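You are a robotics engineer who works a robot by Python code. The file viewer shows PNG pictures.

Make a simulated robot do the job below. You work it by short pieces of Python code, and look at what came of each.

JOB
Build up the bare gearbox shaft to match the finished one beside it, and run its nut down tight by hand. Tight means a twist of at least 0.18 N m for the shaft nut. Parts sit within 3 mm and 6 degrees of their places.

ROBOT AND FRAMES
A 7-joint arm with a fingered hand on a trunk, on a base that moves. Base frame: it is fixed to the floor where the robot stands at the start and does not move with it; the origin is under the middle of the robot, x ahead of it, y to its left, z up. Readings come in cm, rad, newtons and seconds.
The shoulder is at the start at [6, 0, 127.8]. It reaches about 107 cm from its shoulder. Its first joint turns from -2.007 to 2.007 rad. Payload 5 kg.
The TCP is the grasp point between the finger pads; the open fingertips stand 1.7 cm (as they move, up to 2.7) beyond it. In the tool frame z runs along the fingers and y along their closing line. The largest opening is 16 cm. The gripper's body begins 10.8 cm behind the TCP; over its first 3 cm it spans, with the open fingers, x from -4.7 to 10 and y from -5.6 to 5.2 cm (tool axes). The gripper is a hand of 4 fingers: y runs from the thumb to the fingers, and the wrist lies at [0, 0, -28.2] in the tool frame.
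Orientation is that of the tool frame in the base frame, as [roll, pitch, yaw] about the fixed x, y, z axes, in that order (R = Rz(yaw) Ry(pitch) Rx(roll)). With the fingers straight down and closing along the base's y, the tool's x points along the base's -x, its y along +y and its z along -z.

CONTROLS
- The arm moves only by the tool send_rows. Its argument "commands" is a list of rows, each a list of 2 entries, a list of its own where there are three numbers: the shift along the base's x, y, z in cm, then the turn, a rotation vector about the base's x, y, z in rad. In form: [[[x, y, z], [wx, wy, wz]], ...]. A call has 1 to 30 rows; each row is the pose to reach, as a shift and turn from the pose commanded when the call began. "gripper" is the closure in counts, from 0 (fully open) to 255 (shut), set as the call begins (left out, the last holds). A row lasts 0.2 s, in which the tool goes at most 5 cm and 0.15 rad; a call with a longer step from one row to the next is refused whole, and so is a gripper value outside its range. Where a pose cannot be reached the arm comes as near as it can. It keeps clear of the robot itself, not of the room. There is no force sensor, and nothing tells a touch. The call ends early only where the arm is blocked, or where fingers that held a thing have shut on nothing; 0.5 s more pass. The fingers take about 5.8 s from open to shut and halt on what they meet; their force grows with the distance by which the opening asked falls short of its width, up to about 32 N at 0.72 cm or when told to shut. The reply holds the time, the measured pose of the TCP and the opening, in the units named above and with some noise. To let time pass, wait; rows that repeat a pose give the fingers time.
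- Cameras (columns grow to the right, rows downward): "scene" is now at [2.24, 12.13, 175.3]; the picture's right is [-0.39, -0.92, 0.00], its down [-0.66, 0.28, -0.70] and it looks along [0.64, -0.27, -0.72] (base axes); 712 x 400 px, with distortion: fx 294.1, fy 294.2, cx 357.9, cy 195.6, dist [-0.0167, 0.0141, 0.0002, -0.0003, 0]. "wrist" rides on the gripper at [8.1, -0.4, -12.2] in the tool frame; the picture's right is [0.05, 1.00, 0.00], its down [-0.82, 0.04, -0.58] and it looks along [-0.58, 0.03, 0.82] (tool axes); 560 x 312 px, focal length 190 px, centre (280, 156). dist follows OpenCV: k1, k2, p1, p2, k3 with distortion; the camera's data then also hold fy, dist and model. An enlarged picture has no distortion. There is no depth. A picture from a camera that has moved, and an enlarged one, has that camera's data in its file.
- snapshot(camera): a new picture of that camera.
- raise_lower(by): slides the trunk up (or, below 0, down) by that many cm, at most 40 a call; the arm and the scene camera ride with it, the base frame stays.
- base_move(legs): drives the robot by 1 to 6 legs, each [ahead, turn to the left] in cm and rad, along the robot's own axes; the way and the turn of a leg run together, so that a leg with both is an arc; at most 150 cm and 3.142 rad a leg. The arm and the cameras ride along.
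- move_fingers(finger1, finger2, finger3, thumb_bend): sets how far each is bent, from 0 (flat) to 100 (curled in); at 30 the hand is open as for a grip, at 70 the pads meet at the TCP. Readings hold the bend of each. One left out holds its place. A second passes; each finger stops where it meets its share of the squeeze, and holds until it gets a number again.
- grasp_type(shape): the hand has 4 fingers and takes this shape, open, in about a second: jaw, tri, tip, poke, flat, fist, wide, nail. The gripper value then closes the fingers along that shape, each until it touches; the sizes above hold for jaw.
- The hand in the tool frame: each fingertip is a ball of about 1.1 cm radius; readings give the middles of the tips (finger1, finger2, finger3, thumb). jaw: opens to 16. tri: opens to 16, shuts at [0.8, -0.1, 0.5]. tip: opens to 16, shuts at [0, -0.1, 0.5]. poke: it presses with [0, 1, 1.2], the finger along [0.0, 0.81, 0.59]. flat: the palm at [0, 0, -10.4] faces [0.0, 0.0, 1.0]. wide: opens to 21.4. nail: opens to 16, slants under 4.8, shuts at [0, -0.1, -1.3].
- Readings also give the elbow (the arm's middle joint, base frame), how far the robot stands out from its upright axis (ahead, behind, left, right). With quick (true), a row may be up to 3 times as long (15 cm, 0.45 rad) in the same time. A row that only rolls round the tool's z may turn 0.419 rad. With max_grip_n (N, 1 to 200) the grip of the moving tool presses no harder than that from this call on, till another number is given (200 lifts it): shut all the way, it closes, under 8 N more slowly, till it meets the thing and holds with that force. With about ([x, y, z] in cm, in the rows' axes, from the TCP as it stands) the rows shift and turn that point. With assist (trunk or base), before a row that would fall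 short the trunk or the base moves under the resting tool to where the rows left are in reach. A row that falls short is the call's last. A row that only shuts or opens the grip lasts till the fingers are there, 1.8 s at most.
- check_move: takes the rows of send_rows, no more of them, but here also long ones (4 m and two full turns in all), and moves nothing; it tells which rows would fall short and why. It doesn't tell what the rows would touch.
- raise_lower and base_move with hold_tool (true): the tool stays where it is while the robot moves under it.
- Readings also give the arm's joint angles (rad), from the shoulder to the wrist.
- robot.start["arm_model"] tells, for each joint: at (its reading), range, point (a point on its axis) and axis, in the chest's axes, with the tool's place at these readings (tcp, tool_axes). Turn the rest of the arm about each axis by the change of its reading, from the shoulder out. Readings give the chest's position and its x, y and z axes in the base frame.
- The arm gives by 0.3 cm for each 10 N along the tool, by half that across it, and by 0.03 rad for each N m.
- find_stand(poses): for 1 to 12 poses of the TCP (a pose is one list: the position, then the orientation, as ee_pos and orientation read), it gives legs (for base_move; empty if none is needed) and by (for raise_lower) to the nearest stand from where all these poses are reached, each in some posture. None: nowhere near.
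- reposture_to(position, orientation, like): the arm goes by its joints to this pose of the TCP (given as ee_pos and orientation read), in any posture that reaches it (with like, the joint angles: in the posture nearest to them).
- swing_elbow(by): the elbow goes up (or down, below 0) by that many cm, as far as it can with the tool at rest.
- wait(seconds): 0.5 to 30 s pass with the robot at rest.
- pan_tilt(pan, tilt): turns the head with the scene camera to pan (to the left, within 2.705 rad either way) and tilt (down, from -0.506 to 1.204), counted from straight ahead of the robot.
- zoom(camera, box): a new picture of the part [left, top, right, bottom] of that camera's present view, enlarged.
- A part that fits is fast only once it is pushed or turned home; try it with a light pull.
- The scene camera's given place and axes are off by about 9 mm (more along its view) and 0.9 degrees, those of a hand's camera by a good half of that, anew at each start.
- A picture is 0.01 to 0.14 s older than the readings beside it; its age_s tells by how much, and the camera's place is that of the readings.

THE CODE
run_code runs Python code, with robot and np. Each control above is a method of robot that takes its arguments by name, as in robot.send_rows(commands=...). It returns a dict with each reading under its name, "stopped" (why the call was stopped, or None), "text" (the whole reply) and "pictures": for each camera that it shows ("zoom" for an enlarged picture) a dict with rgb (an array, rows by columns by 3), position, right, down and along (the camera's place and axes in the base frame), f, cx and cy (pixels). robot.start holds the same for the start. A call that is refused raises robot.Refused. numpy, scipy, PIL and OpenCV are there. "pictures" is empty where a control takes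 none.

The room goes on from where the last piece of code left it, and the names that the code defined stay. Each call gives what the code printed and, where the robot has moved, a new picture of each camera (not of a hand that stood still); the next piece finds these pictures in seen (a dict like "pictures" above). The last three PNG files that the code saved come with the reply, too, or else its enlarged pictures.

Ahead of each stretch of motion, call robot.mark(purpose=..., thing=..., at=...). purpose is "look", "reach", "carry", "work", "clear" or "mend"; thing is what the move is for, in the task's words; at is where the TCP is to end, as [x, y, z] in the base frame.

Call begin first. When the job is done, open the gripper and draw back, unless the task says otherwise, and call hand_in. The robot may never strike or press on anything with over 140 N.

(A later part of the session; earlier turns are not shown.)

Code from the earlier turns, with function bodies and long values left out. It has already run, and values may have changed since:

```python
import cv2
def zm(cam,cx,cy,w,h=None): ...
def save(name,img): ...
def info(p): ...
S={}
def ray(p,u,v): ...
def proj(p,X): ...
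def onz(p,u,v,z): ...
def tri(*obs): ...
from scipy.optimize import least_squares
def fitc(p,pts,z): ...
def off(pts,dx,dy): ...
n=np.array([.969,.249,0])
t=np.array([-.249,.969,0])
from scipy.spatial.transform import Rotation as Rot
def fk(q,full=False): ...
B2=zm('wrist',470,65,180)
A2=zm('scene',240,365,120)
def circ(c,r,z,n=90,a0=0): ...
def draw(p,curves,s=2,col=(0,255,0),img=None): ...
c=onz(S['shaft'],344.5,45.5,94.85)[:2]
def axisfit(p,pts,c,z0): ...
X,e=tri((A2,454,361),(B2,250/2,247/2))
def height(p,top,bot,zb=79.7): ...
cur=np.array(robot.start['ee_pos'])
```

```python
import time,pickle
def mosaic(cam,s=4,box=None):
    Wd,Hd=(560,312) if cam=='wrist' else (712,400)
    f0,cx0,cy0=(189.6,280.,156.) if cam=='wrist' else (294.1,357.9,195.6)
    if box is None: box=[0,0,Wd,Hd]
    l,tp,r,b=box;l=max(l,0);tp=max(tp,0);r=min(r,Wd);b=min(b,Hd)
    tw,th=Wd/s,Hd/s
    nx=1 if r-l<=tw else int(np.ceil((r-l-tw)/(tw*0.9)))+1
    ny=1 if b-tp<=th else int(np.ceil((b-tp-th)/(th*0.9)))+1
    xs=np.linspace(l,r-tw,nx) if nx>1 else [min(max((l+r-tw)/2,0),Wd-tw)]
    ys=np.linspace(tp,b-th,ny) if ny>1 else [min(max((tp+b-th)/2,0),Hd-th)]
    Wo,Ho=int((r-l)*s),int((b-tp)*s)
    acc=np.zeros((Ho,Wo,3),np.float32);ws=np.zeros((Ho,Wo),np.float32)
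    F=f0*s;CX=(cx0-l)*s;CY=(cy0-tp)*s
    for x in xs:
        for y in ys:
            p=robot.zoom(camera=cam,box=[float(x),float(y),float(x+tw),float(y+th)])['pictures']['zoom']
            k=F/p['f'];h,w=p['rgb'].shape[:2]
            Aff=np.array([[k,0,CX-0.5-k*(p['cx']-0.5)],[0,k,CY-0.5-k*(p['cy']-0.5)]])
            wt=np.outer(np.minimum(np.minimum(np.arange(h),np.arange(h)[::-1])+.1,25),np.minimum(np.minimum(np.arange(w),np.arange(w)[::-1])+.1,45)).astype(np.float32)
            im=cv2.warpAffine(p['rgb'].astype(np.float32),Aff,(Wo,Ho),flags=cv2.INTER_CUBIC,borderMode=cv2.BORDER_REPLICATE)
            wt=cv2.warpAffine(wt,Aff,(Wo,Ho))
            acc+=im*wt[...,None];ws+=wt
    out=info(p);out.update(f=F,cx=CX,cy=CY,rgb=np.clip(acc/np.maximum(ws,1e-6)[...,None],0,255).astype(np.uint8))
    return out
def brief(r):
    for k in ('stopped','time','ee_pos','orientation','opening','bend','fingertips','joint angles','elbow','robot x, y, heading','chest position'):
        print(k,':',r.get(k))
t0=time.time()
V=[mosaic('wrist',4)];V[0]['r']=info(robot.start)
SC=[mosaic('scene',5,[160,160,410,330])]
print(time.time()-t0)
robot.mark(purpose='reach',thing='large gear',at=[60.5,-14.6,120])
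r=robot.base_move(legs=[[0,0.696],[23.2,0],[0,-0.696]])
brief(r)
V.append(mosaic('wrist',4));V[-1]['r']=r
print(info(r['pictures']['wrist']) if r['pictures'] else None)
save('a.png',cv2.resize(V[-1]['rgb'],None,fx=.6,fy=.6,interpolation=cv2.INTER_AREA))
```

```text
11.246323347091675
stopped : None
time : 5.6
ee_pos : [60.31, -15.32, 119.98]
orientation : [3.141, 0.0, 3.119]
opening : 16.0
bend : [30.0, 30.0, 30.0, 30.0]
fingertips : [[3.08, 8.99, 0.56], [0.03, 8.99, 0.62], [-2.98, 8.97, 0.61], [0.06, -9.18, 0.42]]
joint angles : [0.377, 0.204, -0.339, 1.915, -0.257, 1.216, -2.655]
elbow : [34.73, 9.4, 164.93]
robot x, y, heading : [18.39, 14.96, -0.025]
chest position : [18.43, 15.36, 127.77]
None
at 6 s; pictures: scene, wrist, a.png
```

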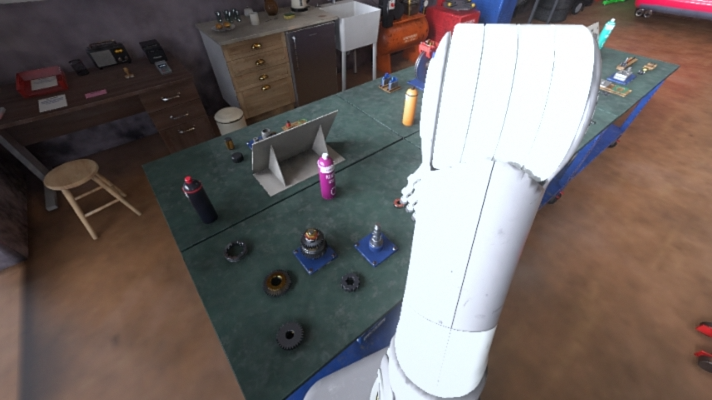

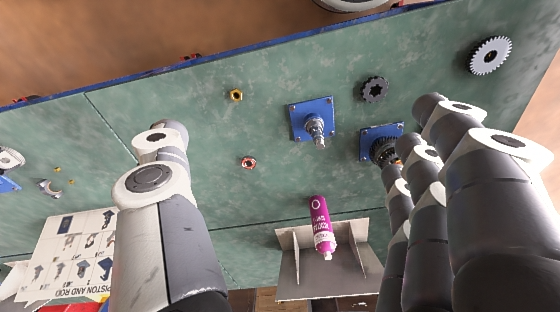

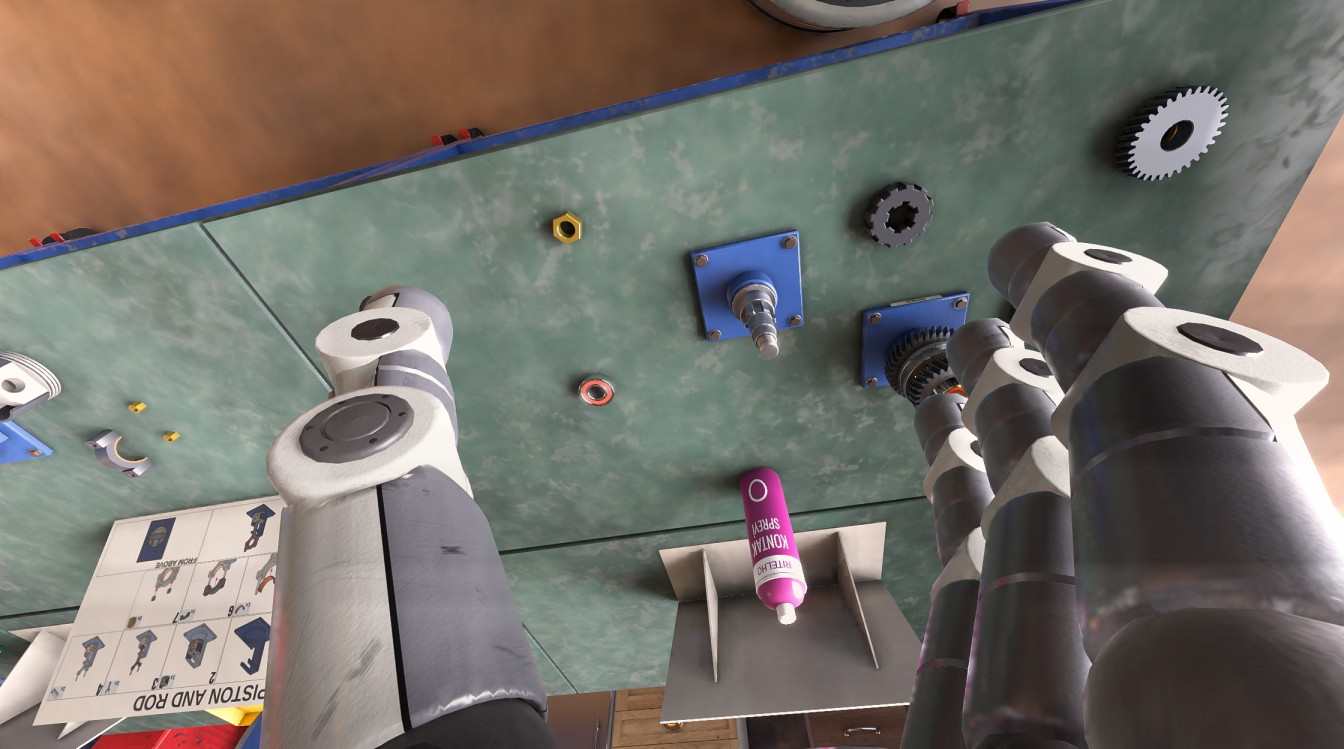

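```python
SC.append(mosaic('scene',5,[210,185,420,365]))
robot.mark(purpose='reach',thing='large gear',at=[60.3,-15.3,105])
r=robot.raise_lower(by=-15)
brief(r)
V.append(mosaic('wrist',4));V[-1]['r']=r
SC.append(mosaic('scene',5,[190,160,420,350]))
for v in V: print(v['position'],v['right'],v['along'],v['r']['ee_pos'],v['r']['orientation'])
save('a.png',cv2.resize(V[-1]['rgb'],None,fx=.6,fy=.6,interpolation=cv2.INTER_AREA))
save('b.png',SC[-1]['rgb'])
```

```text
stopped : None
time : 8.0
ee_pos : [60.32, -15.33, 105.05]
orientation : [3.141, 0.0, 3.119]
opening : 16.0
bend : [30.0, 30.0, 30.0, 30.0]
fingertips : [[3.08, 8.99, 0.56], [0.03, 8.99, 0.62], [-2.98, 8.97, 0.61], [0.06, -9.18, 0.42]]
joint angles : [0.377, 0.204, -0.337, 1.915, -0.257, 1.216, -2.655]
elbow : [34.23, 9.43, 149.88]
robot x, y, heading : [18.39, 14.96, -0.025]
chest position : [18.38, 15.14, 112.74]
[ 34.66 -30.25 132.31] [-0.051  0.999 -0.001] [ 0.577  0.029 -0.816] [42.7, -29.55, 119.94] [-3.141, 0.0, -3.142]
[ 52.29 -15.67 132.26] [-0.027  1.     0.   ] [ 0.577  0.016 -0.817] [60.31, -15.32, 119.98] [3.141, 0.0, 3.119]
[ 52.38 -15.72 117.35] [-0.029  1.    -0.001] [ 0.578  0.016 -0.816] [60.32, -15.33, 105.05] [3.141, 0.0, 3.119]
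at 8 s; pictures: scene, wrist, a.png, b.png
```

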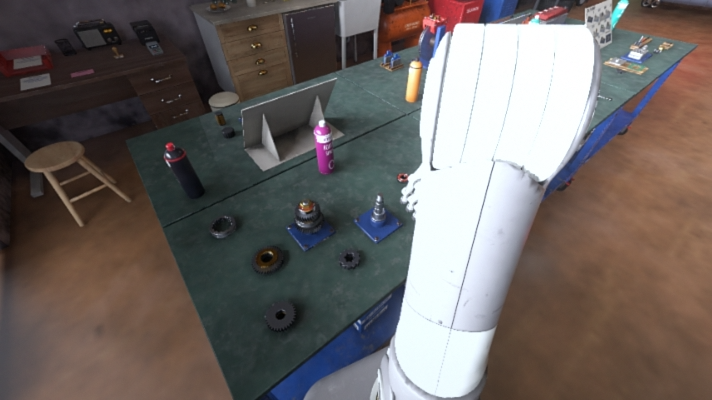

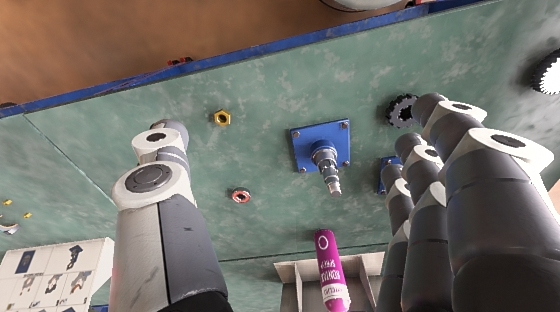

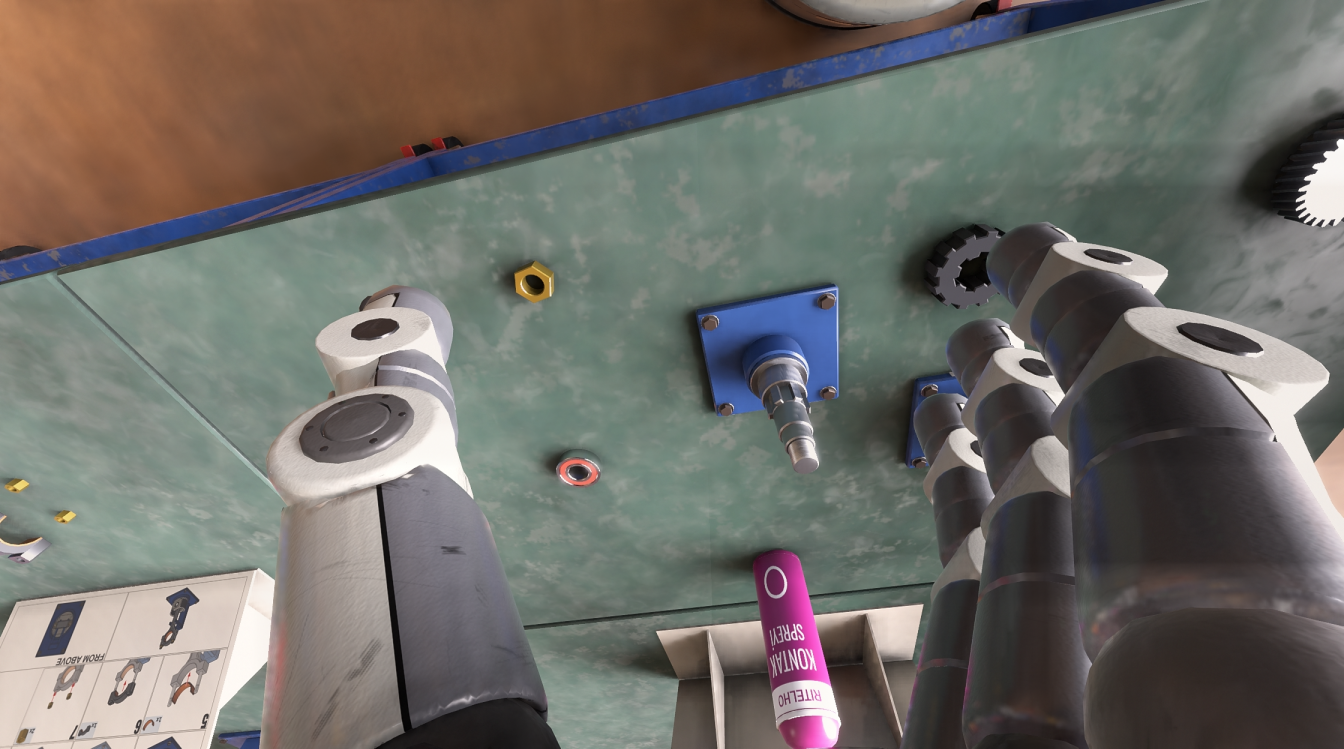

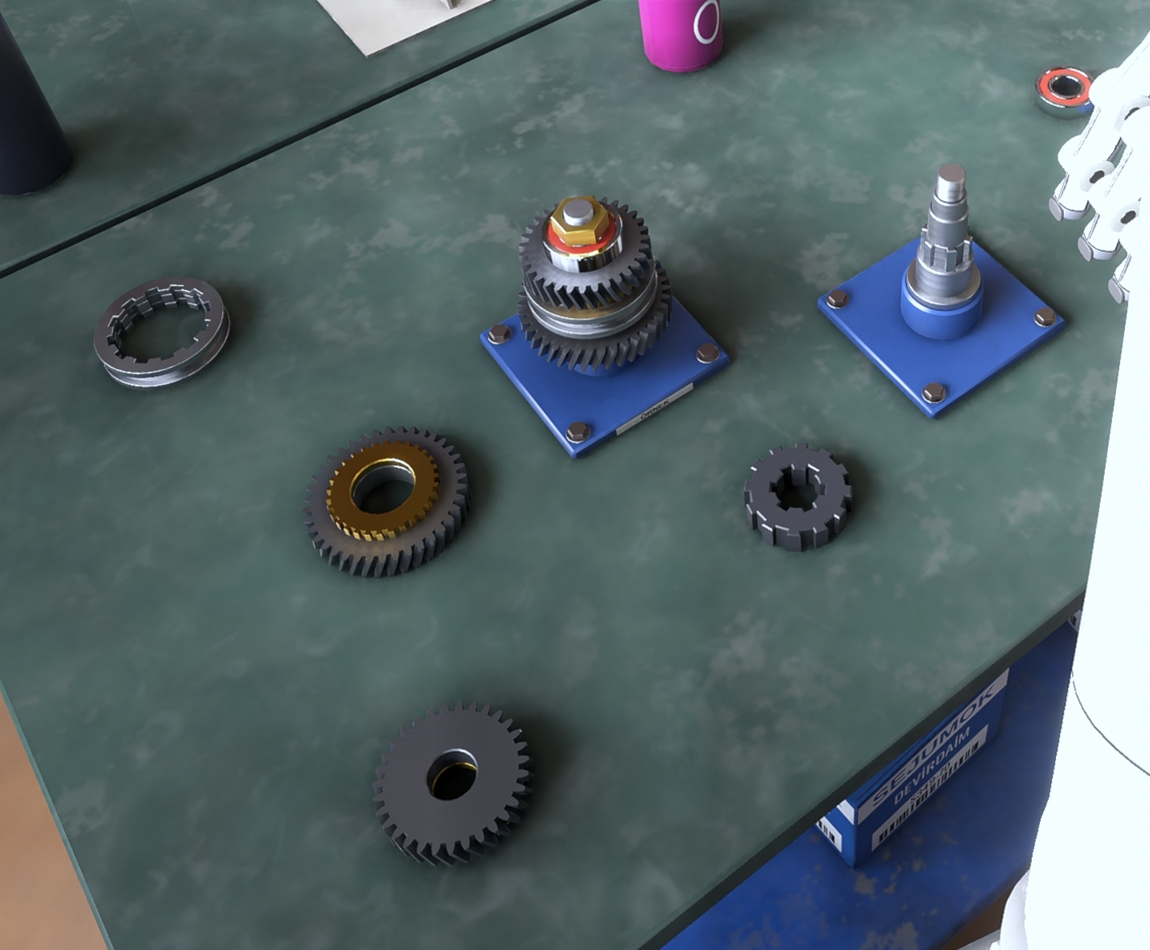

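```python
from scipy import ndimage as ndi
import scipy.sparse as sp
def Rt(o): return Rot.from_euler('xyz',o).as_matrix()
def Rc(p):
    R=np.c_[p['right'],p['down'],p['along']];U,_,Vt=np.linalg.svd(R);return U@Vt
for v in V:
    R=Rt(v['r']['orientation']);print(R.T@(v['position']-v['r']['ee_pos']),Rot.from_matrix(R.T@Rc(v)).as_rotvec())
X0,Y0,RES=48,-45,0.05
GW,GH=int(70/RES),int(105/RES)
def rect(p,z):
    xs=X0+RES*np.arange(GW);ys=Y0+RES*np.arange(GH)
    G=np.stack([*np.meshgrid(xs,ys),np.full((GH,GW),z)],-1)
    uv=proj(p,G)-0.5
    dep=(G-p['position'])@p['along']
    uv[dep<1]=-100
    uv=uv.astype(np.float32)
    src=p['rgb']
    sc_=p['f']*RES/max(p['position'][2]-z,1)
    if sc_>1.3: src=cv2.GaussianBlur(src,(0,0),sc_*0.4)
    im=cv2.remap(src,uv[...,0],uv[...,1],cv2.INTER_LINEAR).astype(np.float32)
    b=cv2.GaussianBlur(im,(0,0),1.5)
    m=(b[...,1]>b[...,0]*0.99)&(b[...,1]>b[...,2]*0.92)&(b[...,1]>30)&(b[...,1]<220)
    g=np.log(im[...,0]*0.6+im[...,2]*0.4+8)
    g=cv2.GaussianBlur(g,(0,0),1.5)-cv2.GaussianBlur(g,(0,0),8)
    m=cv2.erode(m.astype(np.uint8),np.ones((21,21),np.uint8))
    return g,m,im
rs=[rect(v,79.7) for v in V+SC]
save('a.png',np.hstack([cv2.resize(np.clip(128+g*m*1200,0,255).astype(np.uint8),None,fx=.25,fy=.25,interpolation=cv2.INTER_AREA) for g,m,_ in rs]))
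```

```text
[  8.04   -0.711 -12.37 ] [-0.491 -0.467  1.467]
[  8.01   -0.524 -12.28 ] [-0.49  -0.467  1.469]
[  7.929  -0.562 -12.3  ] [-0.49  -0.468  1.466]
at 8 s; pictures: none, as the robot has not moved
```

```python
im=np.hstack([cv2.resize(np.clip(128+g*m*1200,0,255).astype(np.uint8),None,fx=.18,fy=.18,interpolation=cv2.INTER_AREA) for g,m,_ in rs])
save('a.png',np.dstack([im]*3))
```

```text
at 8 s; pictures: a.png
```

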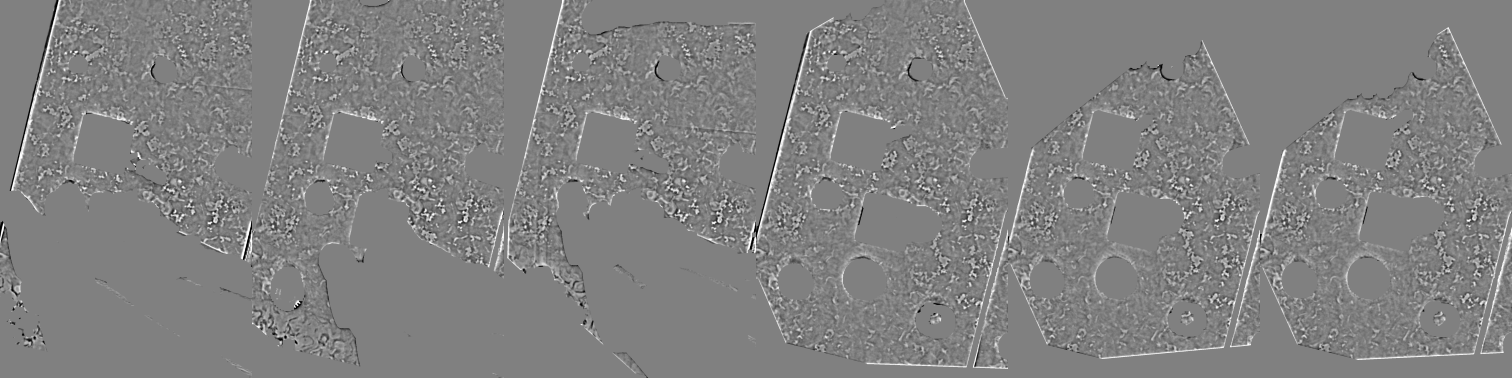

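```python
for v in V: v['cam']='wrist'
for v in SC: v['cam']='scene'
CAL=dict(wrist=np.zeros(6),scene=np.zeros(6),z=79.7)
def corrected(p,cam=None,delta=None):
    cam=cam or p['cam'];m=CAL[cam]
    R0=Rc(p);C=p['position']+R0@m[:3];R=R0@Rot.from_rotvec(m[3:]).as_matrix()
    d=p.get('delta') if delta is None else delta
    if d is not None:
        C=C+d[:3];R=Rot.from_rotvec(d[3:]).as_matrix()@R
    q=dict(p);q.update(position=C,right=R[:,0],down=R[:,1],along=R[:,2]);return q
HP=36
def match_all(views,srch):
    rs=[];cs=[]
    for v in views:
        q=corrected(v);cs.append(q);g,m,_=rect(q,CAL['z']);rs.append((g,cv2.erode(m,np.ones((2*HP+1,2*HP+1),np.uint8),borderValue=0)))
    obs=[];pts=[]
    for gy in range(HP+srch+1,GH-HP-srch-1,50):
        for gx in range(HP+srch+1,GW-HP-srch-1,50):
            P0=np.array([X0+gx*RES,Y0+gy*RES,CAL['z']])
            if P0@n<55.5 or P0@n>113 or P0@t>31: continue
            ok=[i for i in range(len(views)) if rs[i][1][gy,gx]]
            if len(ok)<2: continue
            best=[]
            for ref in sorted(ok,key=lambda i:(views[i]['cam']!='scene',-i))[:2]:
                T=rs[ref][0][gy-HP:gy+HP+1,gx-HP:gx+HP+1];o=[(ref,proj(cs[ref],P0))]
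                for i in ok:
                    if i==ref: continue
                    I=rs[i][0][gy-HP-srch:gy+HP+srch+1,gx-HP-srch:gx+HP+srch+1]
                    cc=cv2.matchTemplate(I,T,cv2.TM_CCOEFF_NORMED);_,mx,_,(a,b)=cv2.minMaxLoc(cc)
                    if mx<0.72 or a in(0,2*srch) or b in(0,2*srch): continue
                    da=.5*(cc[b,a-1]-cc[b,a+1])/(cc[b,a-1]-2*mx+cc[b,a+1]);db=.5*(cc[b-1,a]-cc[b+1,a])/(cc[b-1,a]-2*mx+cc[b+1,a])
                    o.append((i,proj(cs[i],P0+np.array([a+da-srch,b+db-srch,0])*RES)))
                if len(o)>len(best): best=o
                if len(o)==len(ok): break
            if len(best)>=2:
                for i,uv in best: obs.append((i,len(pts),*uv))
                pts.append(P0[:2])
    return np.array(obs),np.array(pts)
def BA(views,srch=30,verbose=True,extra=None):
    obs,pts=match_all(views,srch)
    vi=obs[:,0].astype(int);pi=obs[:,1].astype(int);N=len(views)
    R0=np.array([Rc(v) for v in views]);C0=np.array([v['position'] for v in views]);isw=np.array([v['cam']=='wrist' for v in views])
    F=np.array([[v['f'],v['cx'],v['cy']] for v in views])
    dcam=np.c_[(obs[:,2]-F[vi,1])/F[vi,0],(obs[:,3]-F[vi,2])/F[vi,0],np.ones(len(obs))]
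    cnt=np.bincount(pi)
    sig=np.array([v.get('sig',[.06]*3+[.001]*3 if w else [.15]*3+[.002]*3) for v,w in zip(views,isw)])
    def res(x,full=False):
        mw,ms,z=x[:6],x[6:12],x[12];d=x[13:].reshape(N,6)
        m=np.where(isw[:,None],mw,ms)
        C=C0+np.einsum('nij,nj->ni',R0,m[:,:3])+d[:,:3]
        R=Rot.from_rotvec(d[:,3:]).as_matrix()@R0@Rot.from_rotvec(m[:,3:]).as_matrix()
        D=np.einsum('nij,nj->ni',R[vi],dcam);P=C[vi,:2]+D[:,:2]*((z-C[vi,2])/D[:,2])[:,None]
        mean=np.c_[np.bincount(pi,P[:,0]),np.bincount(pi,P[:,1])]/cnt[:,None]
        e=(P-mean[pi])
        if full: return e
        e=e.ravel()/0.02;e=np.sign(e)*np.sqrt(np.log1p(e*e)+1e-18)
        return np.r_[e,(d/sig).ravel(),mw/np.array([.3,.3,.4,.006,.006,.006]),ms/np.array([.5,.5,.8,.01,.01,.01]),extra(mw,z) if extra else []]
    x0=np.r_[CAL['wrist'],CAL['scene'],CAL['z'],np.concatenate([v.get('delta',np.zeros(6)) for v in views])]
    s=least_squares(res,x0,x_scale='jac',max_nfev=40)
    x=s.x;CAL.update(wrist=x[:6],scene=x[6:12],z=x[12])
    sd=np.sqrt(np.diag(np.linalg.inv(s.jac.T@s.jac)))
    e=res(x,True)
    for i,v in enumerate(views):
        v['delta']=x[13+6*i:19+6*i]
        if verbose: print(v['cam'],(vi==i).sum(),np.round(np.median(np.abs(e[vi==i])),3) if (vi==i).any() else None,v['delta'][:3],v['delta'][3:]*1000)
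    print('wrist',x[:3],x[3:6]*1000,'sd',sd[:3],sd[3:6]*1000);print('scene',x[6:9],x[9:12]*1000);print('z',x[12],sd[12])
t0=time.time();BA(V+SC,36,False);BA(V+SC,6);print(time.time()-t0)
```

```text
wrist [-0.091  0.048  0.23 ] [ 0.121 -0.716 -3.263] sd [0.26  0.259 0.353] [0.6   1.559 2.117]
scene [-0.039  0.035 -0.896] [-1.394  4.406  4.384]
z 80.28950858204792 0.34744195337772754
wrist 348 0.004 [ 0.053  0.049 -0.011] [-0.248  0.54  -0.383]
wrist 424 0.004 [-0.012 -0.035  0.004] [-0.27  -1.383  0.577]
wrist 313 0.004 [-0.037 -0.016  0.004] [ 0.441  0.838 -0.131]
scene 490 0.004 [ 0.015  0.01  -0.009] [-0.21  -0.213 -0.004]
scene 361 0.003 [ 0.001 -0.012  0.027] [ 0.218  0.224 -0.154]
scene 346 0.003 [-0.037  0.017  0.004] [-0.012 -0.128 -0.094]
wrist [-0.093  0.041  0.236] [ 0.036 -0.544 -3.21 ] sd [0.26  0.259 0.353] [0.597 1.556 2.116]
scene [-0.052  0.03  -0.943] [-1.456  4.318  4.44 ]
z 80.25595965009877 0.3474407956583487
7.956761598587036
at 8 s; pictures: none, as the robot has not moved
```

```python
def sphere_curve(p,X,r):
    d=X-p['position'];L=np.linalg.norm(d);d/=L
    a=np.cross(d,[0.3,.1,1]);a/=np.linalg.norm(a);b=np.cross(d,a);th=np.linspace(0,2*np.pi,60)
    rr=r*np.sqrt(1-(r/L)**2);c=X-d*r*r/L
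    return c+rr*(np.outer(np.cos(th),a)+np.outer(np.sin(th),b))
def crop(p,X,rad,size=600):
    # virtual camera looking straight at X, half width rad cm
    X=np.asarray(X,float);d=X-p['position'];L=np.linalg.norm(d);d=d/L
    rt=p['right']-d*(p['right']@d);rt/=np.linalg.norm(rt);dn=np.cross(d,rt)
    f=size/2*L/rad
    q=dict(position=p['position'],right=rt,down=dn,along=d,f=f,cx=size/2,cy=size/2)
    u,v=np.meshgrid(np.arange(size)+.5,np.arange(size)+.5)
    D=d+((u-size/2)/f)[...,None]*rt+((v-size/2)/f)[...,None]*dn
    uv=(proj(p,p['position']+D)-.5).astype(np.float32)
    q['rgb']=cv2.remap(p['rgb'],uv[...,0],uv[...,1],cv2.INTER_CUBIC);return q
q=corrected(V[2]);r=V[2]['r'];R=Rt(r['orientation']);tips=np.array([[3,9.0,.62],[0,9.0,.62],[-3,9.0,.62],[0,-9.2,.42]])@R.T+r['ee_pos']
im=draw(q,[sphere_curve(q,x,1.1) for x in tips],s=1)
save('a.png',im[300:900,450:1950])
SH=mosaic('scene',6,[385,160,440,230]);SH['cam']='scene';SH['delta']=SC[2]['delta']
q=crop(corrected(SH),tips[1]+[0,0,2],7,800)
save('b.png',draw(q,[sphere_curve(q,x,1.1) for x in tips],s=1))
```

```text
at 8 s; pictures: a.png, b.png
```

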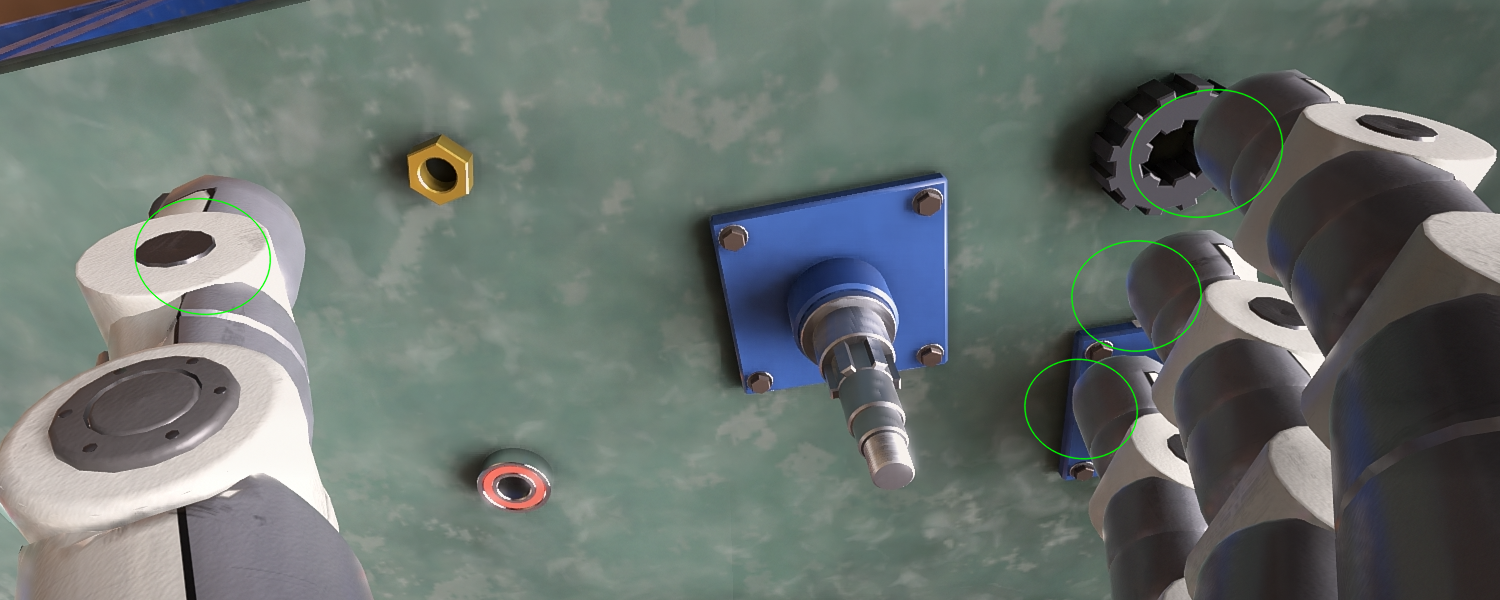

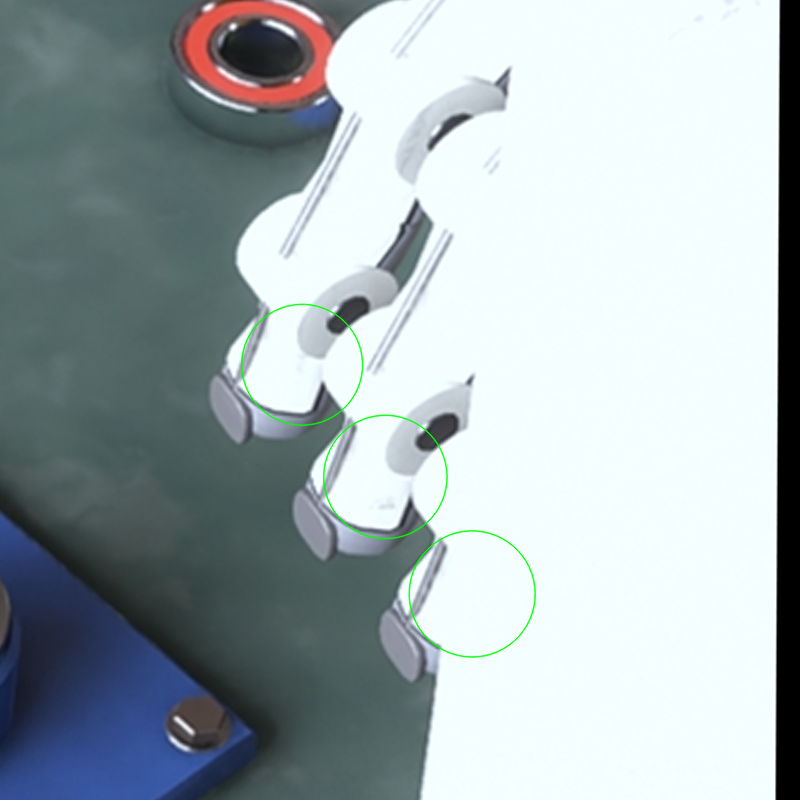

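```python
q=corrected(V[2])
cs=[crop(q,x+np.array([-.3,.8,0]),2.0,500) for x in tips]
def edge_along(p,curve_uv,nrm,w,sigma=1.0,pol=0):
    im=cv2.GaussianBlur(p['rgb'].astype(np.float32),(0,0),sigma)
    s=np.arange(-w,w+.01,0.5);out=[];st=[]
    for u,nn in zip(curve_uv,nrm):
        P=u+np.outer(s,nn)-.5
        prof=np.stack([ndi.map_coordinates(im[...,k],[P[:,1],P[:,0]],order=1,mode='nearest') for k in range(3)],1)
        gr=ndi.gaussian_filter1d(prof,1.5,axis=0,order=1,mode='nearest')
        g=np.linalg.norm(gr,axis=1) if pol==0 else np.maximum(pol*gr.sum(1),0)
        i=int(np.argmax(g));i=min(max(i,1),len(s)-2)
        den=g[i-1]-2*g[i]+g[i+1];d=np.clip(.5*(g[i-1]-g[i+1])/den,-1,1) if den<0 else 0
        out.append(u+nn*(s[i]+.5*d));st.append(g[i])
    return np.array(out),np.array(st)
save('a.png',np.vstack([np.hstack([c_['rgb'] for c_ in cs[:2]]),np.hstack([c_['rgb'] for c_ in cs[2:]])]))
```

```text
at 8 s; pictures: a.png
```

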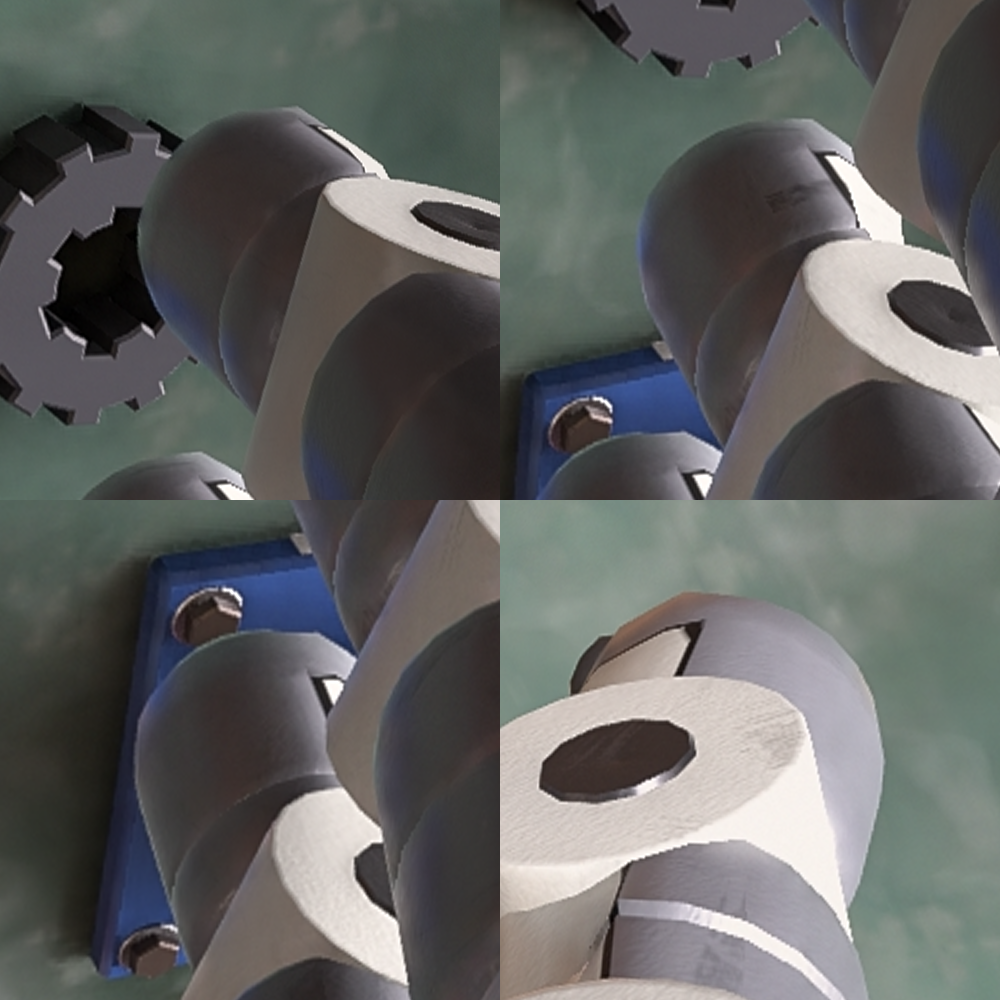

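```python
cV=[corrected(v) for v in V];cS=[corrected(v) for v in SC]
K=[crop(cV[2],[75.9,-5.6,89.5],5.0,750),crop(cS[2],[75.9,-5.6,89.5],6.0,750)]
save('a.png',np.hstack([k['rgb'] for k in K]))
def bright(im,g=0.6): return (255*(im/255.)**g).astype(np.uint8)
H=[crop(cV[1],[67.2,9.3,82],4.2,750),crop(cS[2],[67.2,9.3,82],4.2,750)]
save('b.png',bright(np.hstack([k['rgb'] for k in H])))
G=[crop(cS[2],[77.6,32.7,82],5.5,750),crop(cS[2],[97.4,43.8,81],5.5,750)]
save('c.png',bright(np.hstack([k['rgb'] for k in G])))
```

```text
at 8 s; pictures: a.png, b.png, c.png
```

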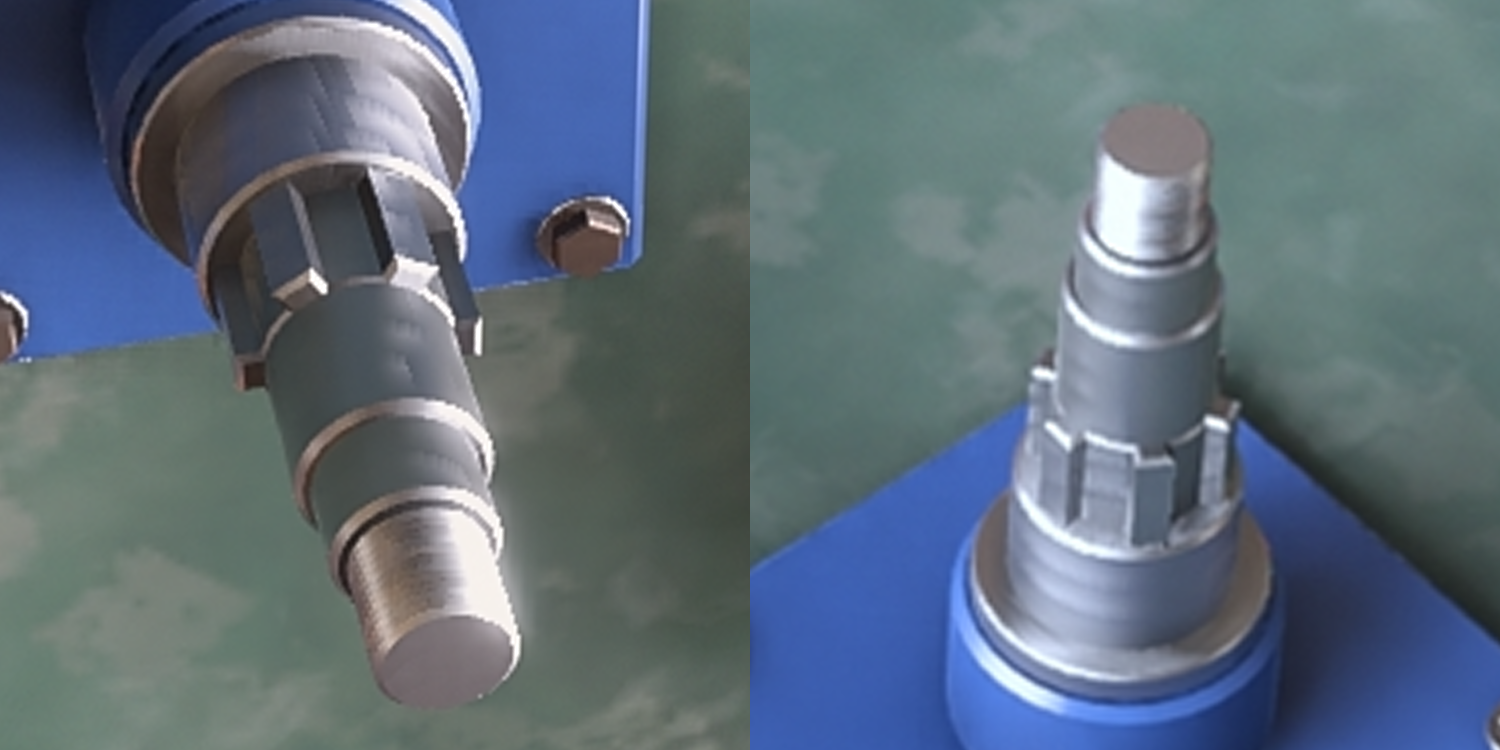

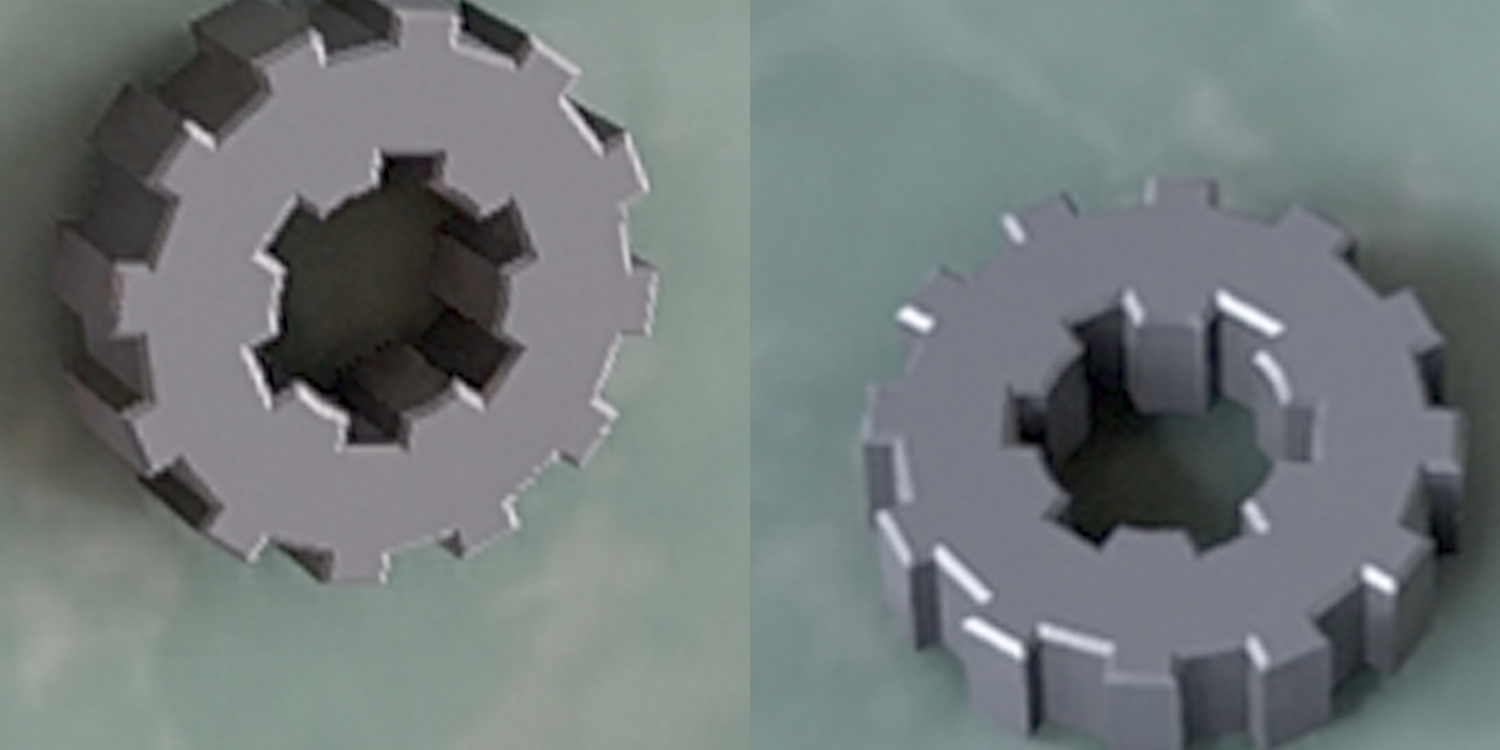

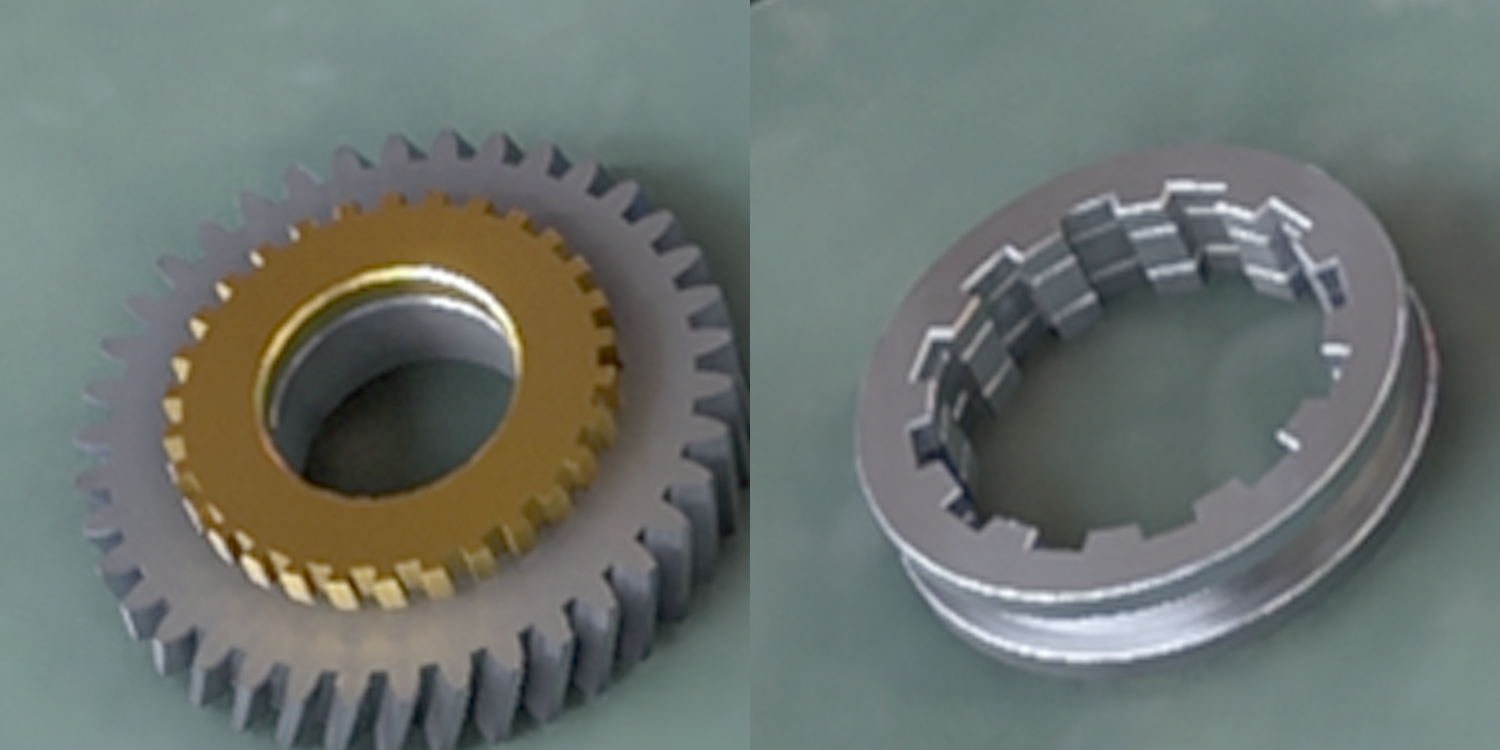

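```python
zt=CAL['z']
def fitc3(obs,x0):
    def res(x): return np.concatenate([[np.linalg.norm(onz(p,u,v,x[2])[:2]-x[:2])-x[3] for u,v in pts] for p,pts in obs])
    s=least_squares(res,x0);return s.x,np.abs(s.fun).max()
top,e=fitc3([(K[0],[(383,675),(400,703),(440,709),(490,690),(514,650),(495,620),(460,614),(410,632)]),(K[1],off([(1104,140),(1120,166),(1157,176),(1193,165),(1207,139),(1190,112),(1155,104),(1120,114)],-750,0))],[76,-5.5,95,.9]);print('top',top,e,top[2]-zt)
c=top[:2]
for nme,pts,z0 in [('brg seat',[(331,560),(360,508),(430,485),(485,500),(504,535)],93),('g2 seat',[(294,490),(330,425),(405,398),(465,412),(495,460)],91.6),('g1 seat',[(196,275),(240,190),(340,152),(430,172),(467,235)],87.3),('collar',[(131,170),(190,65),(330,13),(430,45),(474,130)],85)]:
    x=axisfit(K[0],pts,c,z0);print(nme,x,x[0]-zt)
# spline outer top corners
for nm,a,b in [('s1',(273,291),(1213-750,425)),('s1b',(311,267),(1228-750,420)),('s2',(396,256),(1171-750,463)),('s2b',(438,266),(1136-750,461))]:
    X,e=tri((K[0],*a),(K[1],*b));d=X[:2]-c;print(nm,X,e,np.linalg.norm(d),np.degrees(np.arctan2(d[1],d[0])))
for uv in [(273,291),(311,267),(396,256),(438,266),(480,320),(480,352),(233,357),(240,392)]:
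    d=onz(K[0],*uv,89.45)[:2]-c;print(uv,np.linalg.norm(d),np.degrees(np.arctan2(d[1],d[0]))%360)
hub,e=fitc3([(H[0],[(412,151),(527,225),(505,378),(375,449),(255,377),(277,226)]),(H[1],off([(1096,305),(1252,308),(1322,432),(1235,543),(1070,535),(1002,417)],-750,0))],[67,9,82,1.8]);print('hub',hub,e,hub[2]-zt)
for uv in [(412,151),(527,225),(505,378),(375,449),(255,377),(277,226)]:
    d=onz(H[0],*uv,hub[2])[:2]-hub[:2];print(np.degrees(np.arctan2(d[1],d[0]))%60,end=' ')
print()
tipsG=[(77,442),(85,528),(123,608),(157,639),(243,682),(345,703),(450,697),(545,660),(625,597),(690,510),(725,415),(733,332),(702,250),(635,180),(548,143),(446,130),(342,148),(245,193),(160,260),(103,346)]
boreG=[(256,408),(285,475),(365,502),(470,465),(524,362),(495,292),(415,263),(310,305)]
for h in (1.4,1.6,1.8): print(h,fitc(G[0],tipsG,zt+h))
for h in (2.0,2.2,2.4): print(h,fitc(G[0],boreG,zt+h))
print('bottom',fitc(G[0],[(303,470),(330,410),(390,368),(450,358),(510,378)],zt))
slv=off([(858,440),(905,550),(1050,600),(1250,555),(1375,430),(1402,300),(1340,185),(1210,145),(1020,190),(900,310)],-750,0)
for h in (1.4,1.6,1.8): print(h,fitc(G[1],slv,zt+h))
print('bottom',fitc(G[1],off([(915,600),(990,660),(1100,678),(1270,635),(1400,520),(1443,400)],-750,0),zt))
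```

```text
top [75.814 -5.775 94.88   0.796] 0.04621923589751631 14.624283749820847
brg seat [92.951  1.104] 12.695048553831796
g2 seat [91.58   1.308] 11.32391620449529
g1 seat [87.207  1.92 ] 6.951184757101004
collar [84.849  2.537] 4.5929486499757814
s1 [75.285 -6.921 88.418] [0.083 0.083] 1.262208796712819 -114.77858207420552
s1b [74.411 -6.726 89.273] [0.092 0.092] 1.6945960175573969 -145.86539078262172
s2 [74.217 -5.578 89.095] [0.015 0.015] 1.6089478135161586 172.97778590354065
s2b [74.319 -5.014 89.231] [0.069 0.069] 1.6771060894408991 153.0276418921271
(273, 291) 1.9122858841815324 229.45564617614028
(311, 267) 1.9494680858076863 211.7159778825227
(396, 256) 1.8911442557462708 178.05252738275186
(438, 266) 1.8734728397846723 159.33722333005892
(480, 320) 1.681346644556418 121.34436867486241
(480, 352) 1.5957262723798367 101.71603295298488
(233, 357) 1.7954773045997914 266.3253978873954
(240, 392) 1.6677579865867 286.9542209827334
hub [66.267  9.233 82.293  1.765] 0.05397096126533829 2.037008409055943
2.270552886055839 2.617334796638673 1.6892730161220442 2.252544812137469 0.7787789347953336 2.344052870086159 
1.4 (array([77.088, 32.522,  4.97 ]), np.float64(0.07730081167067482))
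1.6 (array([76.945, 32.509,  4.957]), np.float64(0.07710598691167725))
1.8 (array([76.801, 32.497,  4.945]), np.float64(0.07691116211599258))
2.0 (array([77.197, 32.51 ,  2.039]), np.float64(0.05761535082931313))
2.2 (array([77.052, 32.497,  2.034]), np.float64(0.05746903392686753))
2.4 (array([76.908, 32.485,  2.028]), np.float64(0.05732271698346825))
bottom (array([77.026, 32.547,  1.864]), np.float64(0.003441817848052642))
1.4 (array([96.849, 43.584,  4.261]), np.float64(0.1447431940205801))
1.6 (array([96.656, 43.544,  4.25 ]), np.float64(0.14437839111367268))
1.8 (array([96.462, 43.504,  4.24 ]), np.float64(0.1440135881568878))
bottom (array([96.528, 43.576,  4.296]), np.float64(0.04222576234193198))
at 8 s; pictures: none, as the robot has not moved
```

```python
from scipy.interpolate import PchipInterpolator
from scipy.special import comb
RD=Rt([np.pi,0,np.pi])
def Rpsi(psi,tilt=(0,0)): return Rot.from_rotvec([tilt[0],tilt[1],0]).as_matrix()@Rot.from_rotvec([0,0,psi]).as_matrix()@RD
def psi_of(r):
    M_=Rt(r['orientation'])@RD.T;return np.arctan2(M_[1,0],M_[0,0])
CMD=dict(p=np.array([60.35,-15.4,105.05]),psi=-0.0226,tilt=np.zeros(2))
LOG=[]
def gval(o): return int(round(np.clip(255*(1-o/16),0,255)))
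def plan(p,psi=None,via=(),v=4.0,w=0.13,tilt=None,nmin=1,ease=True):
    psi=CMD['psi'] if psi is None else psi;tilt=CMD['tilt'] if tilt is None else np.array(tilt,float)
    ctrl=np.array([CMD['p'],*via,p],float);k=len(ctrl)-1
    s=np.linspace(0,1,400);Bz=sum(comb(k,i)*((1-s)**(k-i)*s**i)[:,None]*ctrl[i] for i in range(k+1))
    L=np.r_[0,np.cumsum(np.linalg.norm(np.diff(Bz,axis=0),axis=1))]+s*1e-6
    for N in range(nmin,31):
        sp_=np.minimum(1,np.minimum(np.arange(N)+1,N-np.arange(N))/2.5) if ease else np.ones(N)
        f=np.cumsum(sp_)/sp_.sum();mx=sp_.max()/sp_.sum()
        if mx*L[-1]<=v and mx*abs(psi-CMD['psi'])<=w: break
    return [(np.array([np.interp(a*L[-1],L,Bz[:,j]) for j in range(3)]),CMD['psi']+a*(psi-CMD['psi']),CMD['tilt']+a*(tilt-CMD['tilt'])) for a in f]
def rows_of(poses):
    R0=Rpsi(CMD['psi'],CMD['tilt'])
    return [[[float(x) for x in p-CMD['p']],[float(x) for x in Rot.from_matrix(Rpsi(ps,tl)@R0.T).as_rotvec()]] for p,ps,tl in poses]
def run(poses,quiet=False,**kw):
    global last
    r=robot.send_rows(commands=rows_of(poses),**kw);last=r
    CMD.update(p=poses[-1][0].copy(),psi=poses[-1][1],tilt=np.array(poses[-1][2]))
    LOG.append((dict(CMD),{k:x for k,x in r.items() if k!='pictures'},info(r['pictures']['wrist']) if 'wrist' in r['pictures'] else None))
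    if r['stopped']: print('STOPPED',r['text'])
    if not quiet:
        print('t',r['time'],'cmd',CMD['p'],round(CMD['psi'],3),'ee',r['ee_pos'],r['orientation'],'psi',round(psi_of(r),3),'open',r['opening'])
        print('  tips',r['fingertips'],'bend',r['bend'],'\n  q',r['joint angles'],'chest z',r['chest position'][2])
    return r
def hold(N=1): return [(CMD['p'].copy(),CMD['psi'],CMD['tilt'])]*N
def look(s=4,box=None):
    v=mosaic('wrist',s,box);v['cam']='wrist';v['r']={k:x for k,x in last.items() if k!='pictures'};v['cmd']=dict(CMD);V.append(v);return v
tgt=np.array([77.3,31.8,88.5])
ps=plan(tgt,-0.6,via=[[66,10,104],[76,32,101]])
ck=robot.check_move(commands=rows_of(ps));print(len(ps),ck['text'])
if 'every row' in ck['text']:
    robot.mark(purpose='reach',thing='large gear',at=[77.3,31.8,82.9])
    r=run(ps,gripper=gval(12.8));print(r['text'])
    v=look()
    save('a.png',cv2.resize(v['rgb'],None,fx=.6,fy=.6,interpolation=cv2.INTER_AREA))
```

```text
16 every row is in reach
fingertips at the last pose, as now bent (base frame): [[79.9, 41.0, 87.9], [82.4, 39.3, 87.9], [84.9, 37.6, 87.9], [72.1, 24.3, 88.1]]
t 11.6 cmd [77.3 31.8 88.5] -0.6 ee [77.24, 32.01, 88.52] [-3.136, -0.001, 2.54] psi -0.602 open 12.56
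  tips [[2.98, 7.43, 0.66], [0.03, 7.46, 0.52], [-3.01, 7.48, 0.61], [-0.06, -7.65, 0.36]] bend [38.0, 38.0, 38.0, 39.0] 
  q [-0.361, 0.613, -0.037, 1.763, -0.211, 0.899, -0.916] chest z 112.75
time: 11.6
ee_pos: [77.24, 32.01, 88.52]
orientation: [-3.136, -0.001, 2.54]
opening: 12.56
shape: jaw
bend: [38.0, 38.0, 38.0, 39.0]
fingertips: [[2.98, 7.43, 0.66], [0.03, 7.46, 0.52], [-3.01, 7.48, 0.61], [-0.06, -7.65, 0.36]]
joint angles: [-0.361, 0.613, -0.037, 1.763, -0.211, 0.899, -0.916]
elbow: [48.57, 23.47, 141.94]
joints allow a turn about the tool's z of: [5.411, -2.618]
trunk travel left (down, up): [-73.7, 25.3]
robot x, y, heading: [18.39, 14.96, -0.025]
stands out: [67.2, 30.2, 34.5, 34.5]
chest position: [18.37, 15.16, 112.75]
chest axes: [[0.9998, -0.0222, 0.0], [0.0222, 0.9998, -0.0001], [0.0, 0.0001, 1.0]]
head pan, tilt: [-0.403, 0.799]
at 12 s; pictures: scene, wrist, a.png
```

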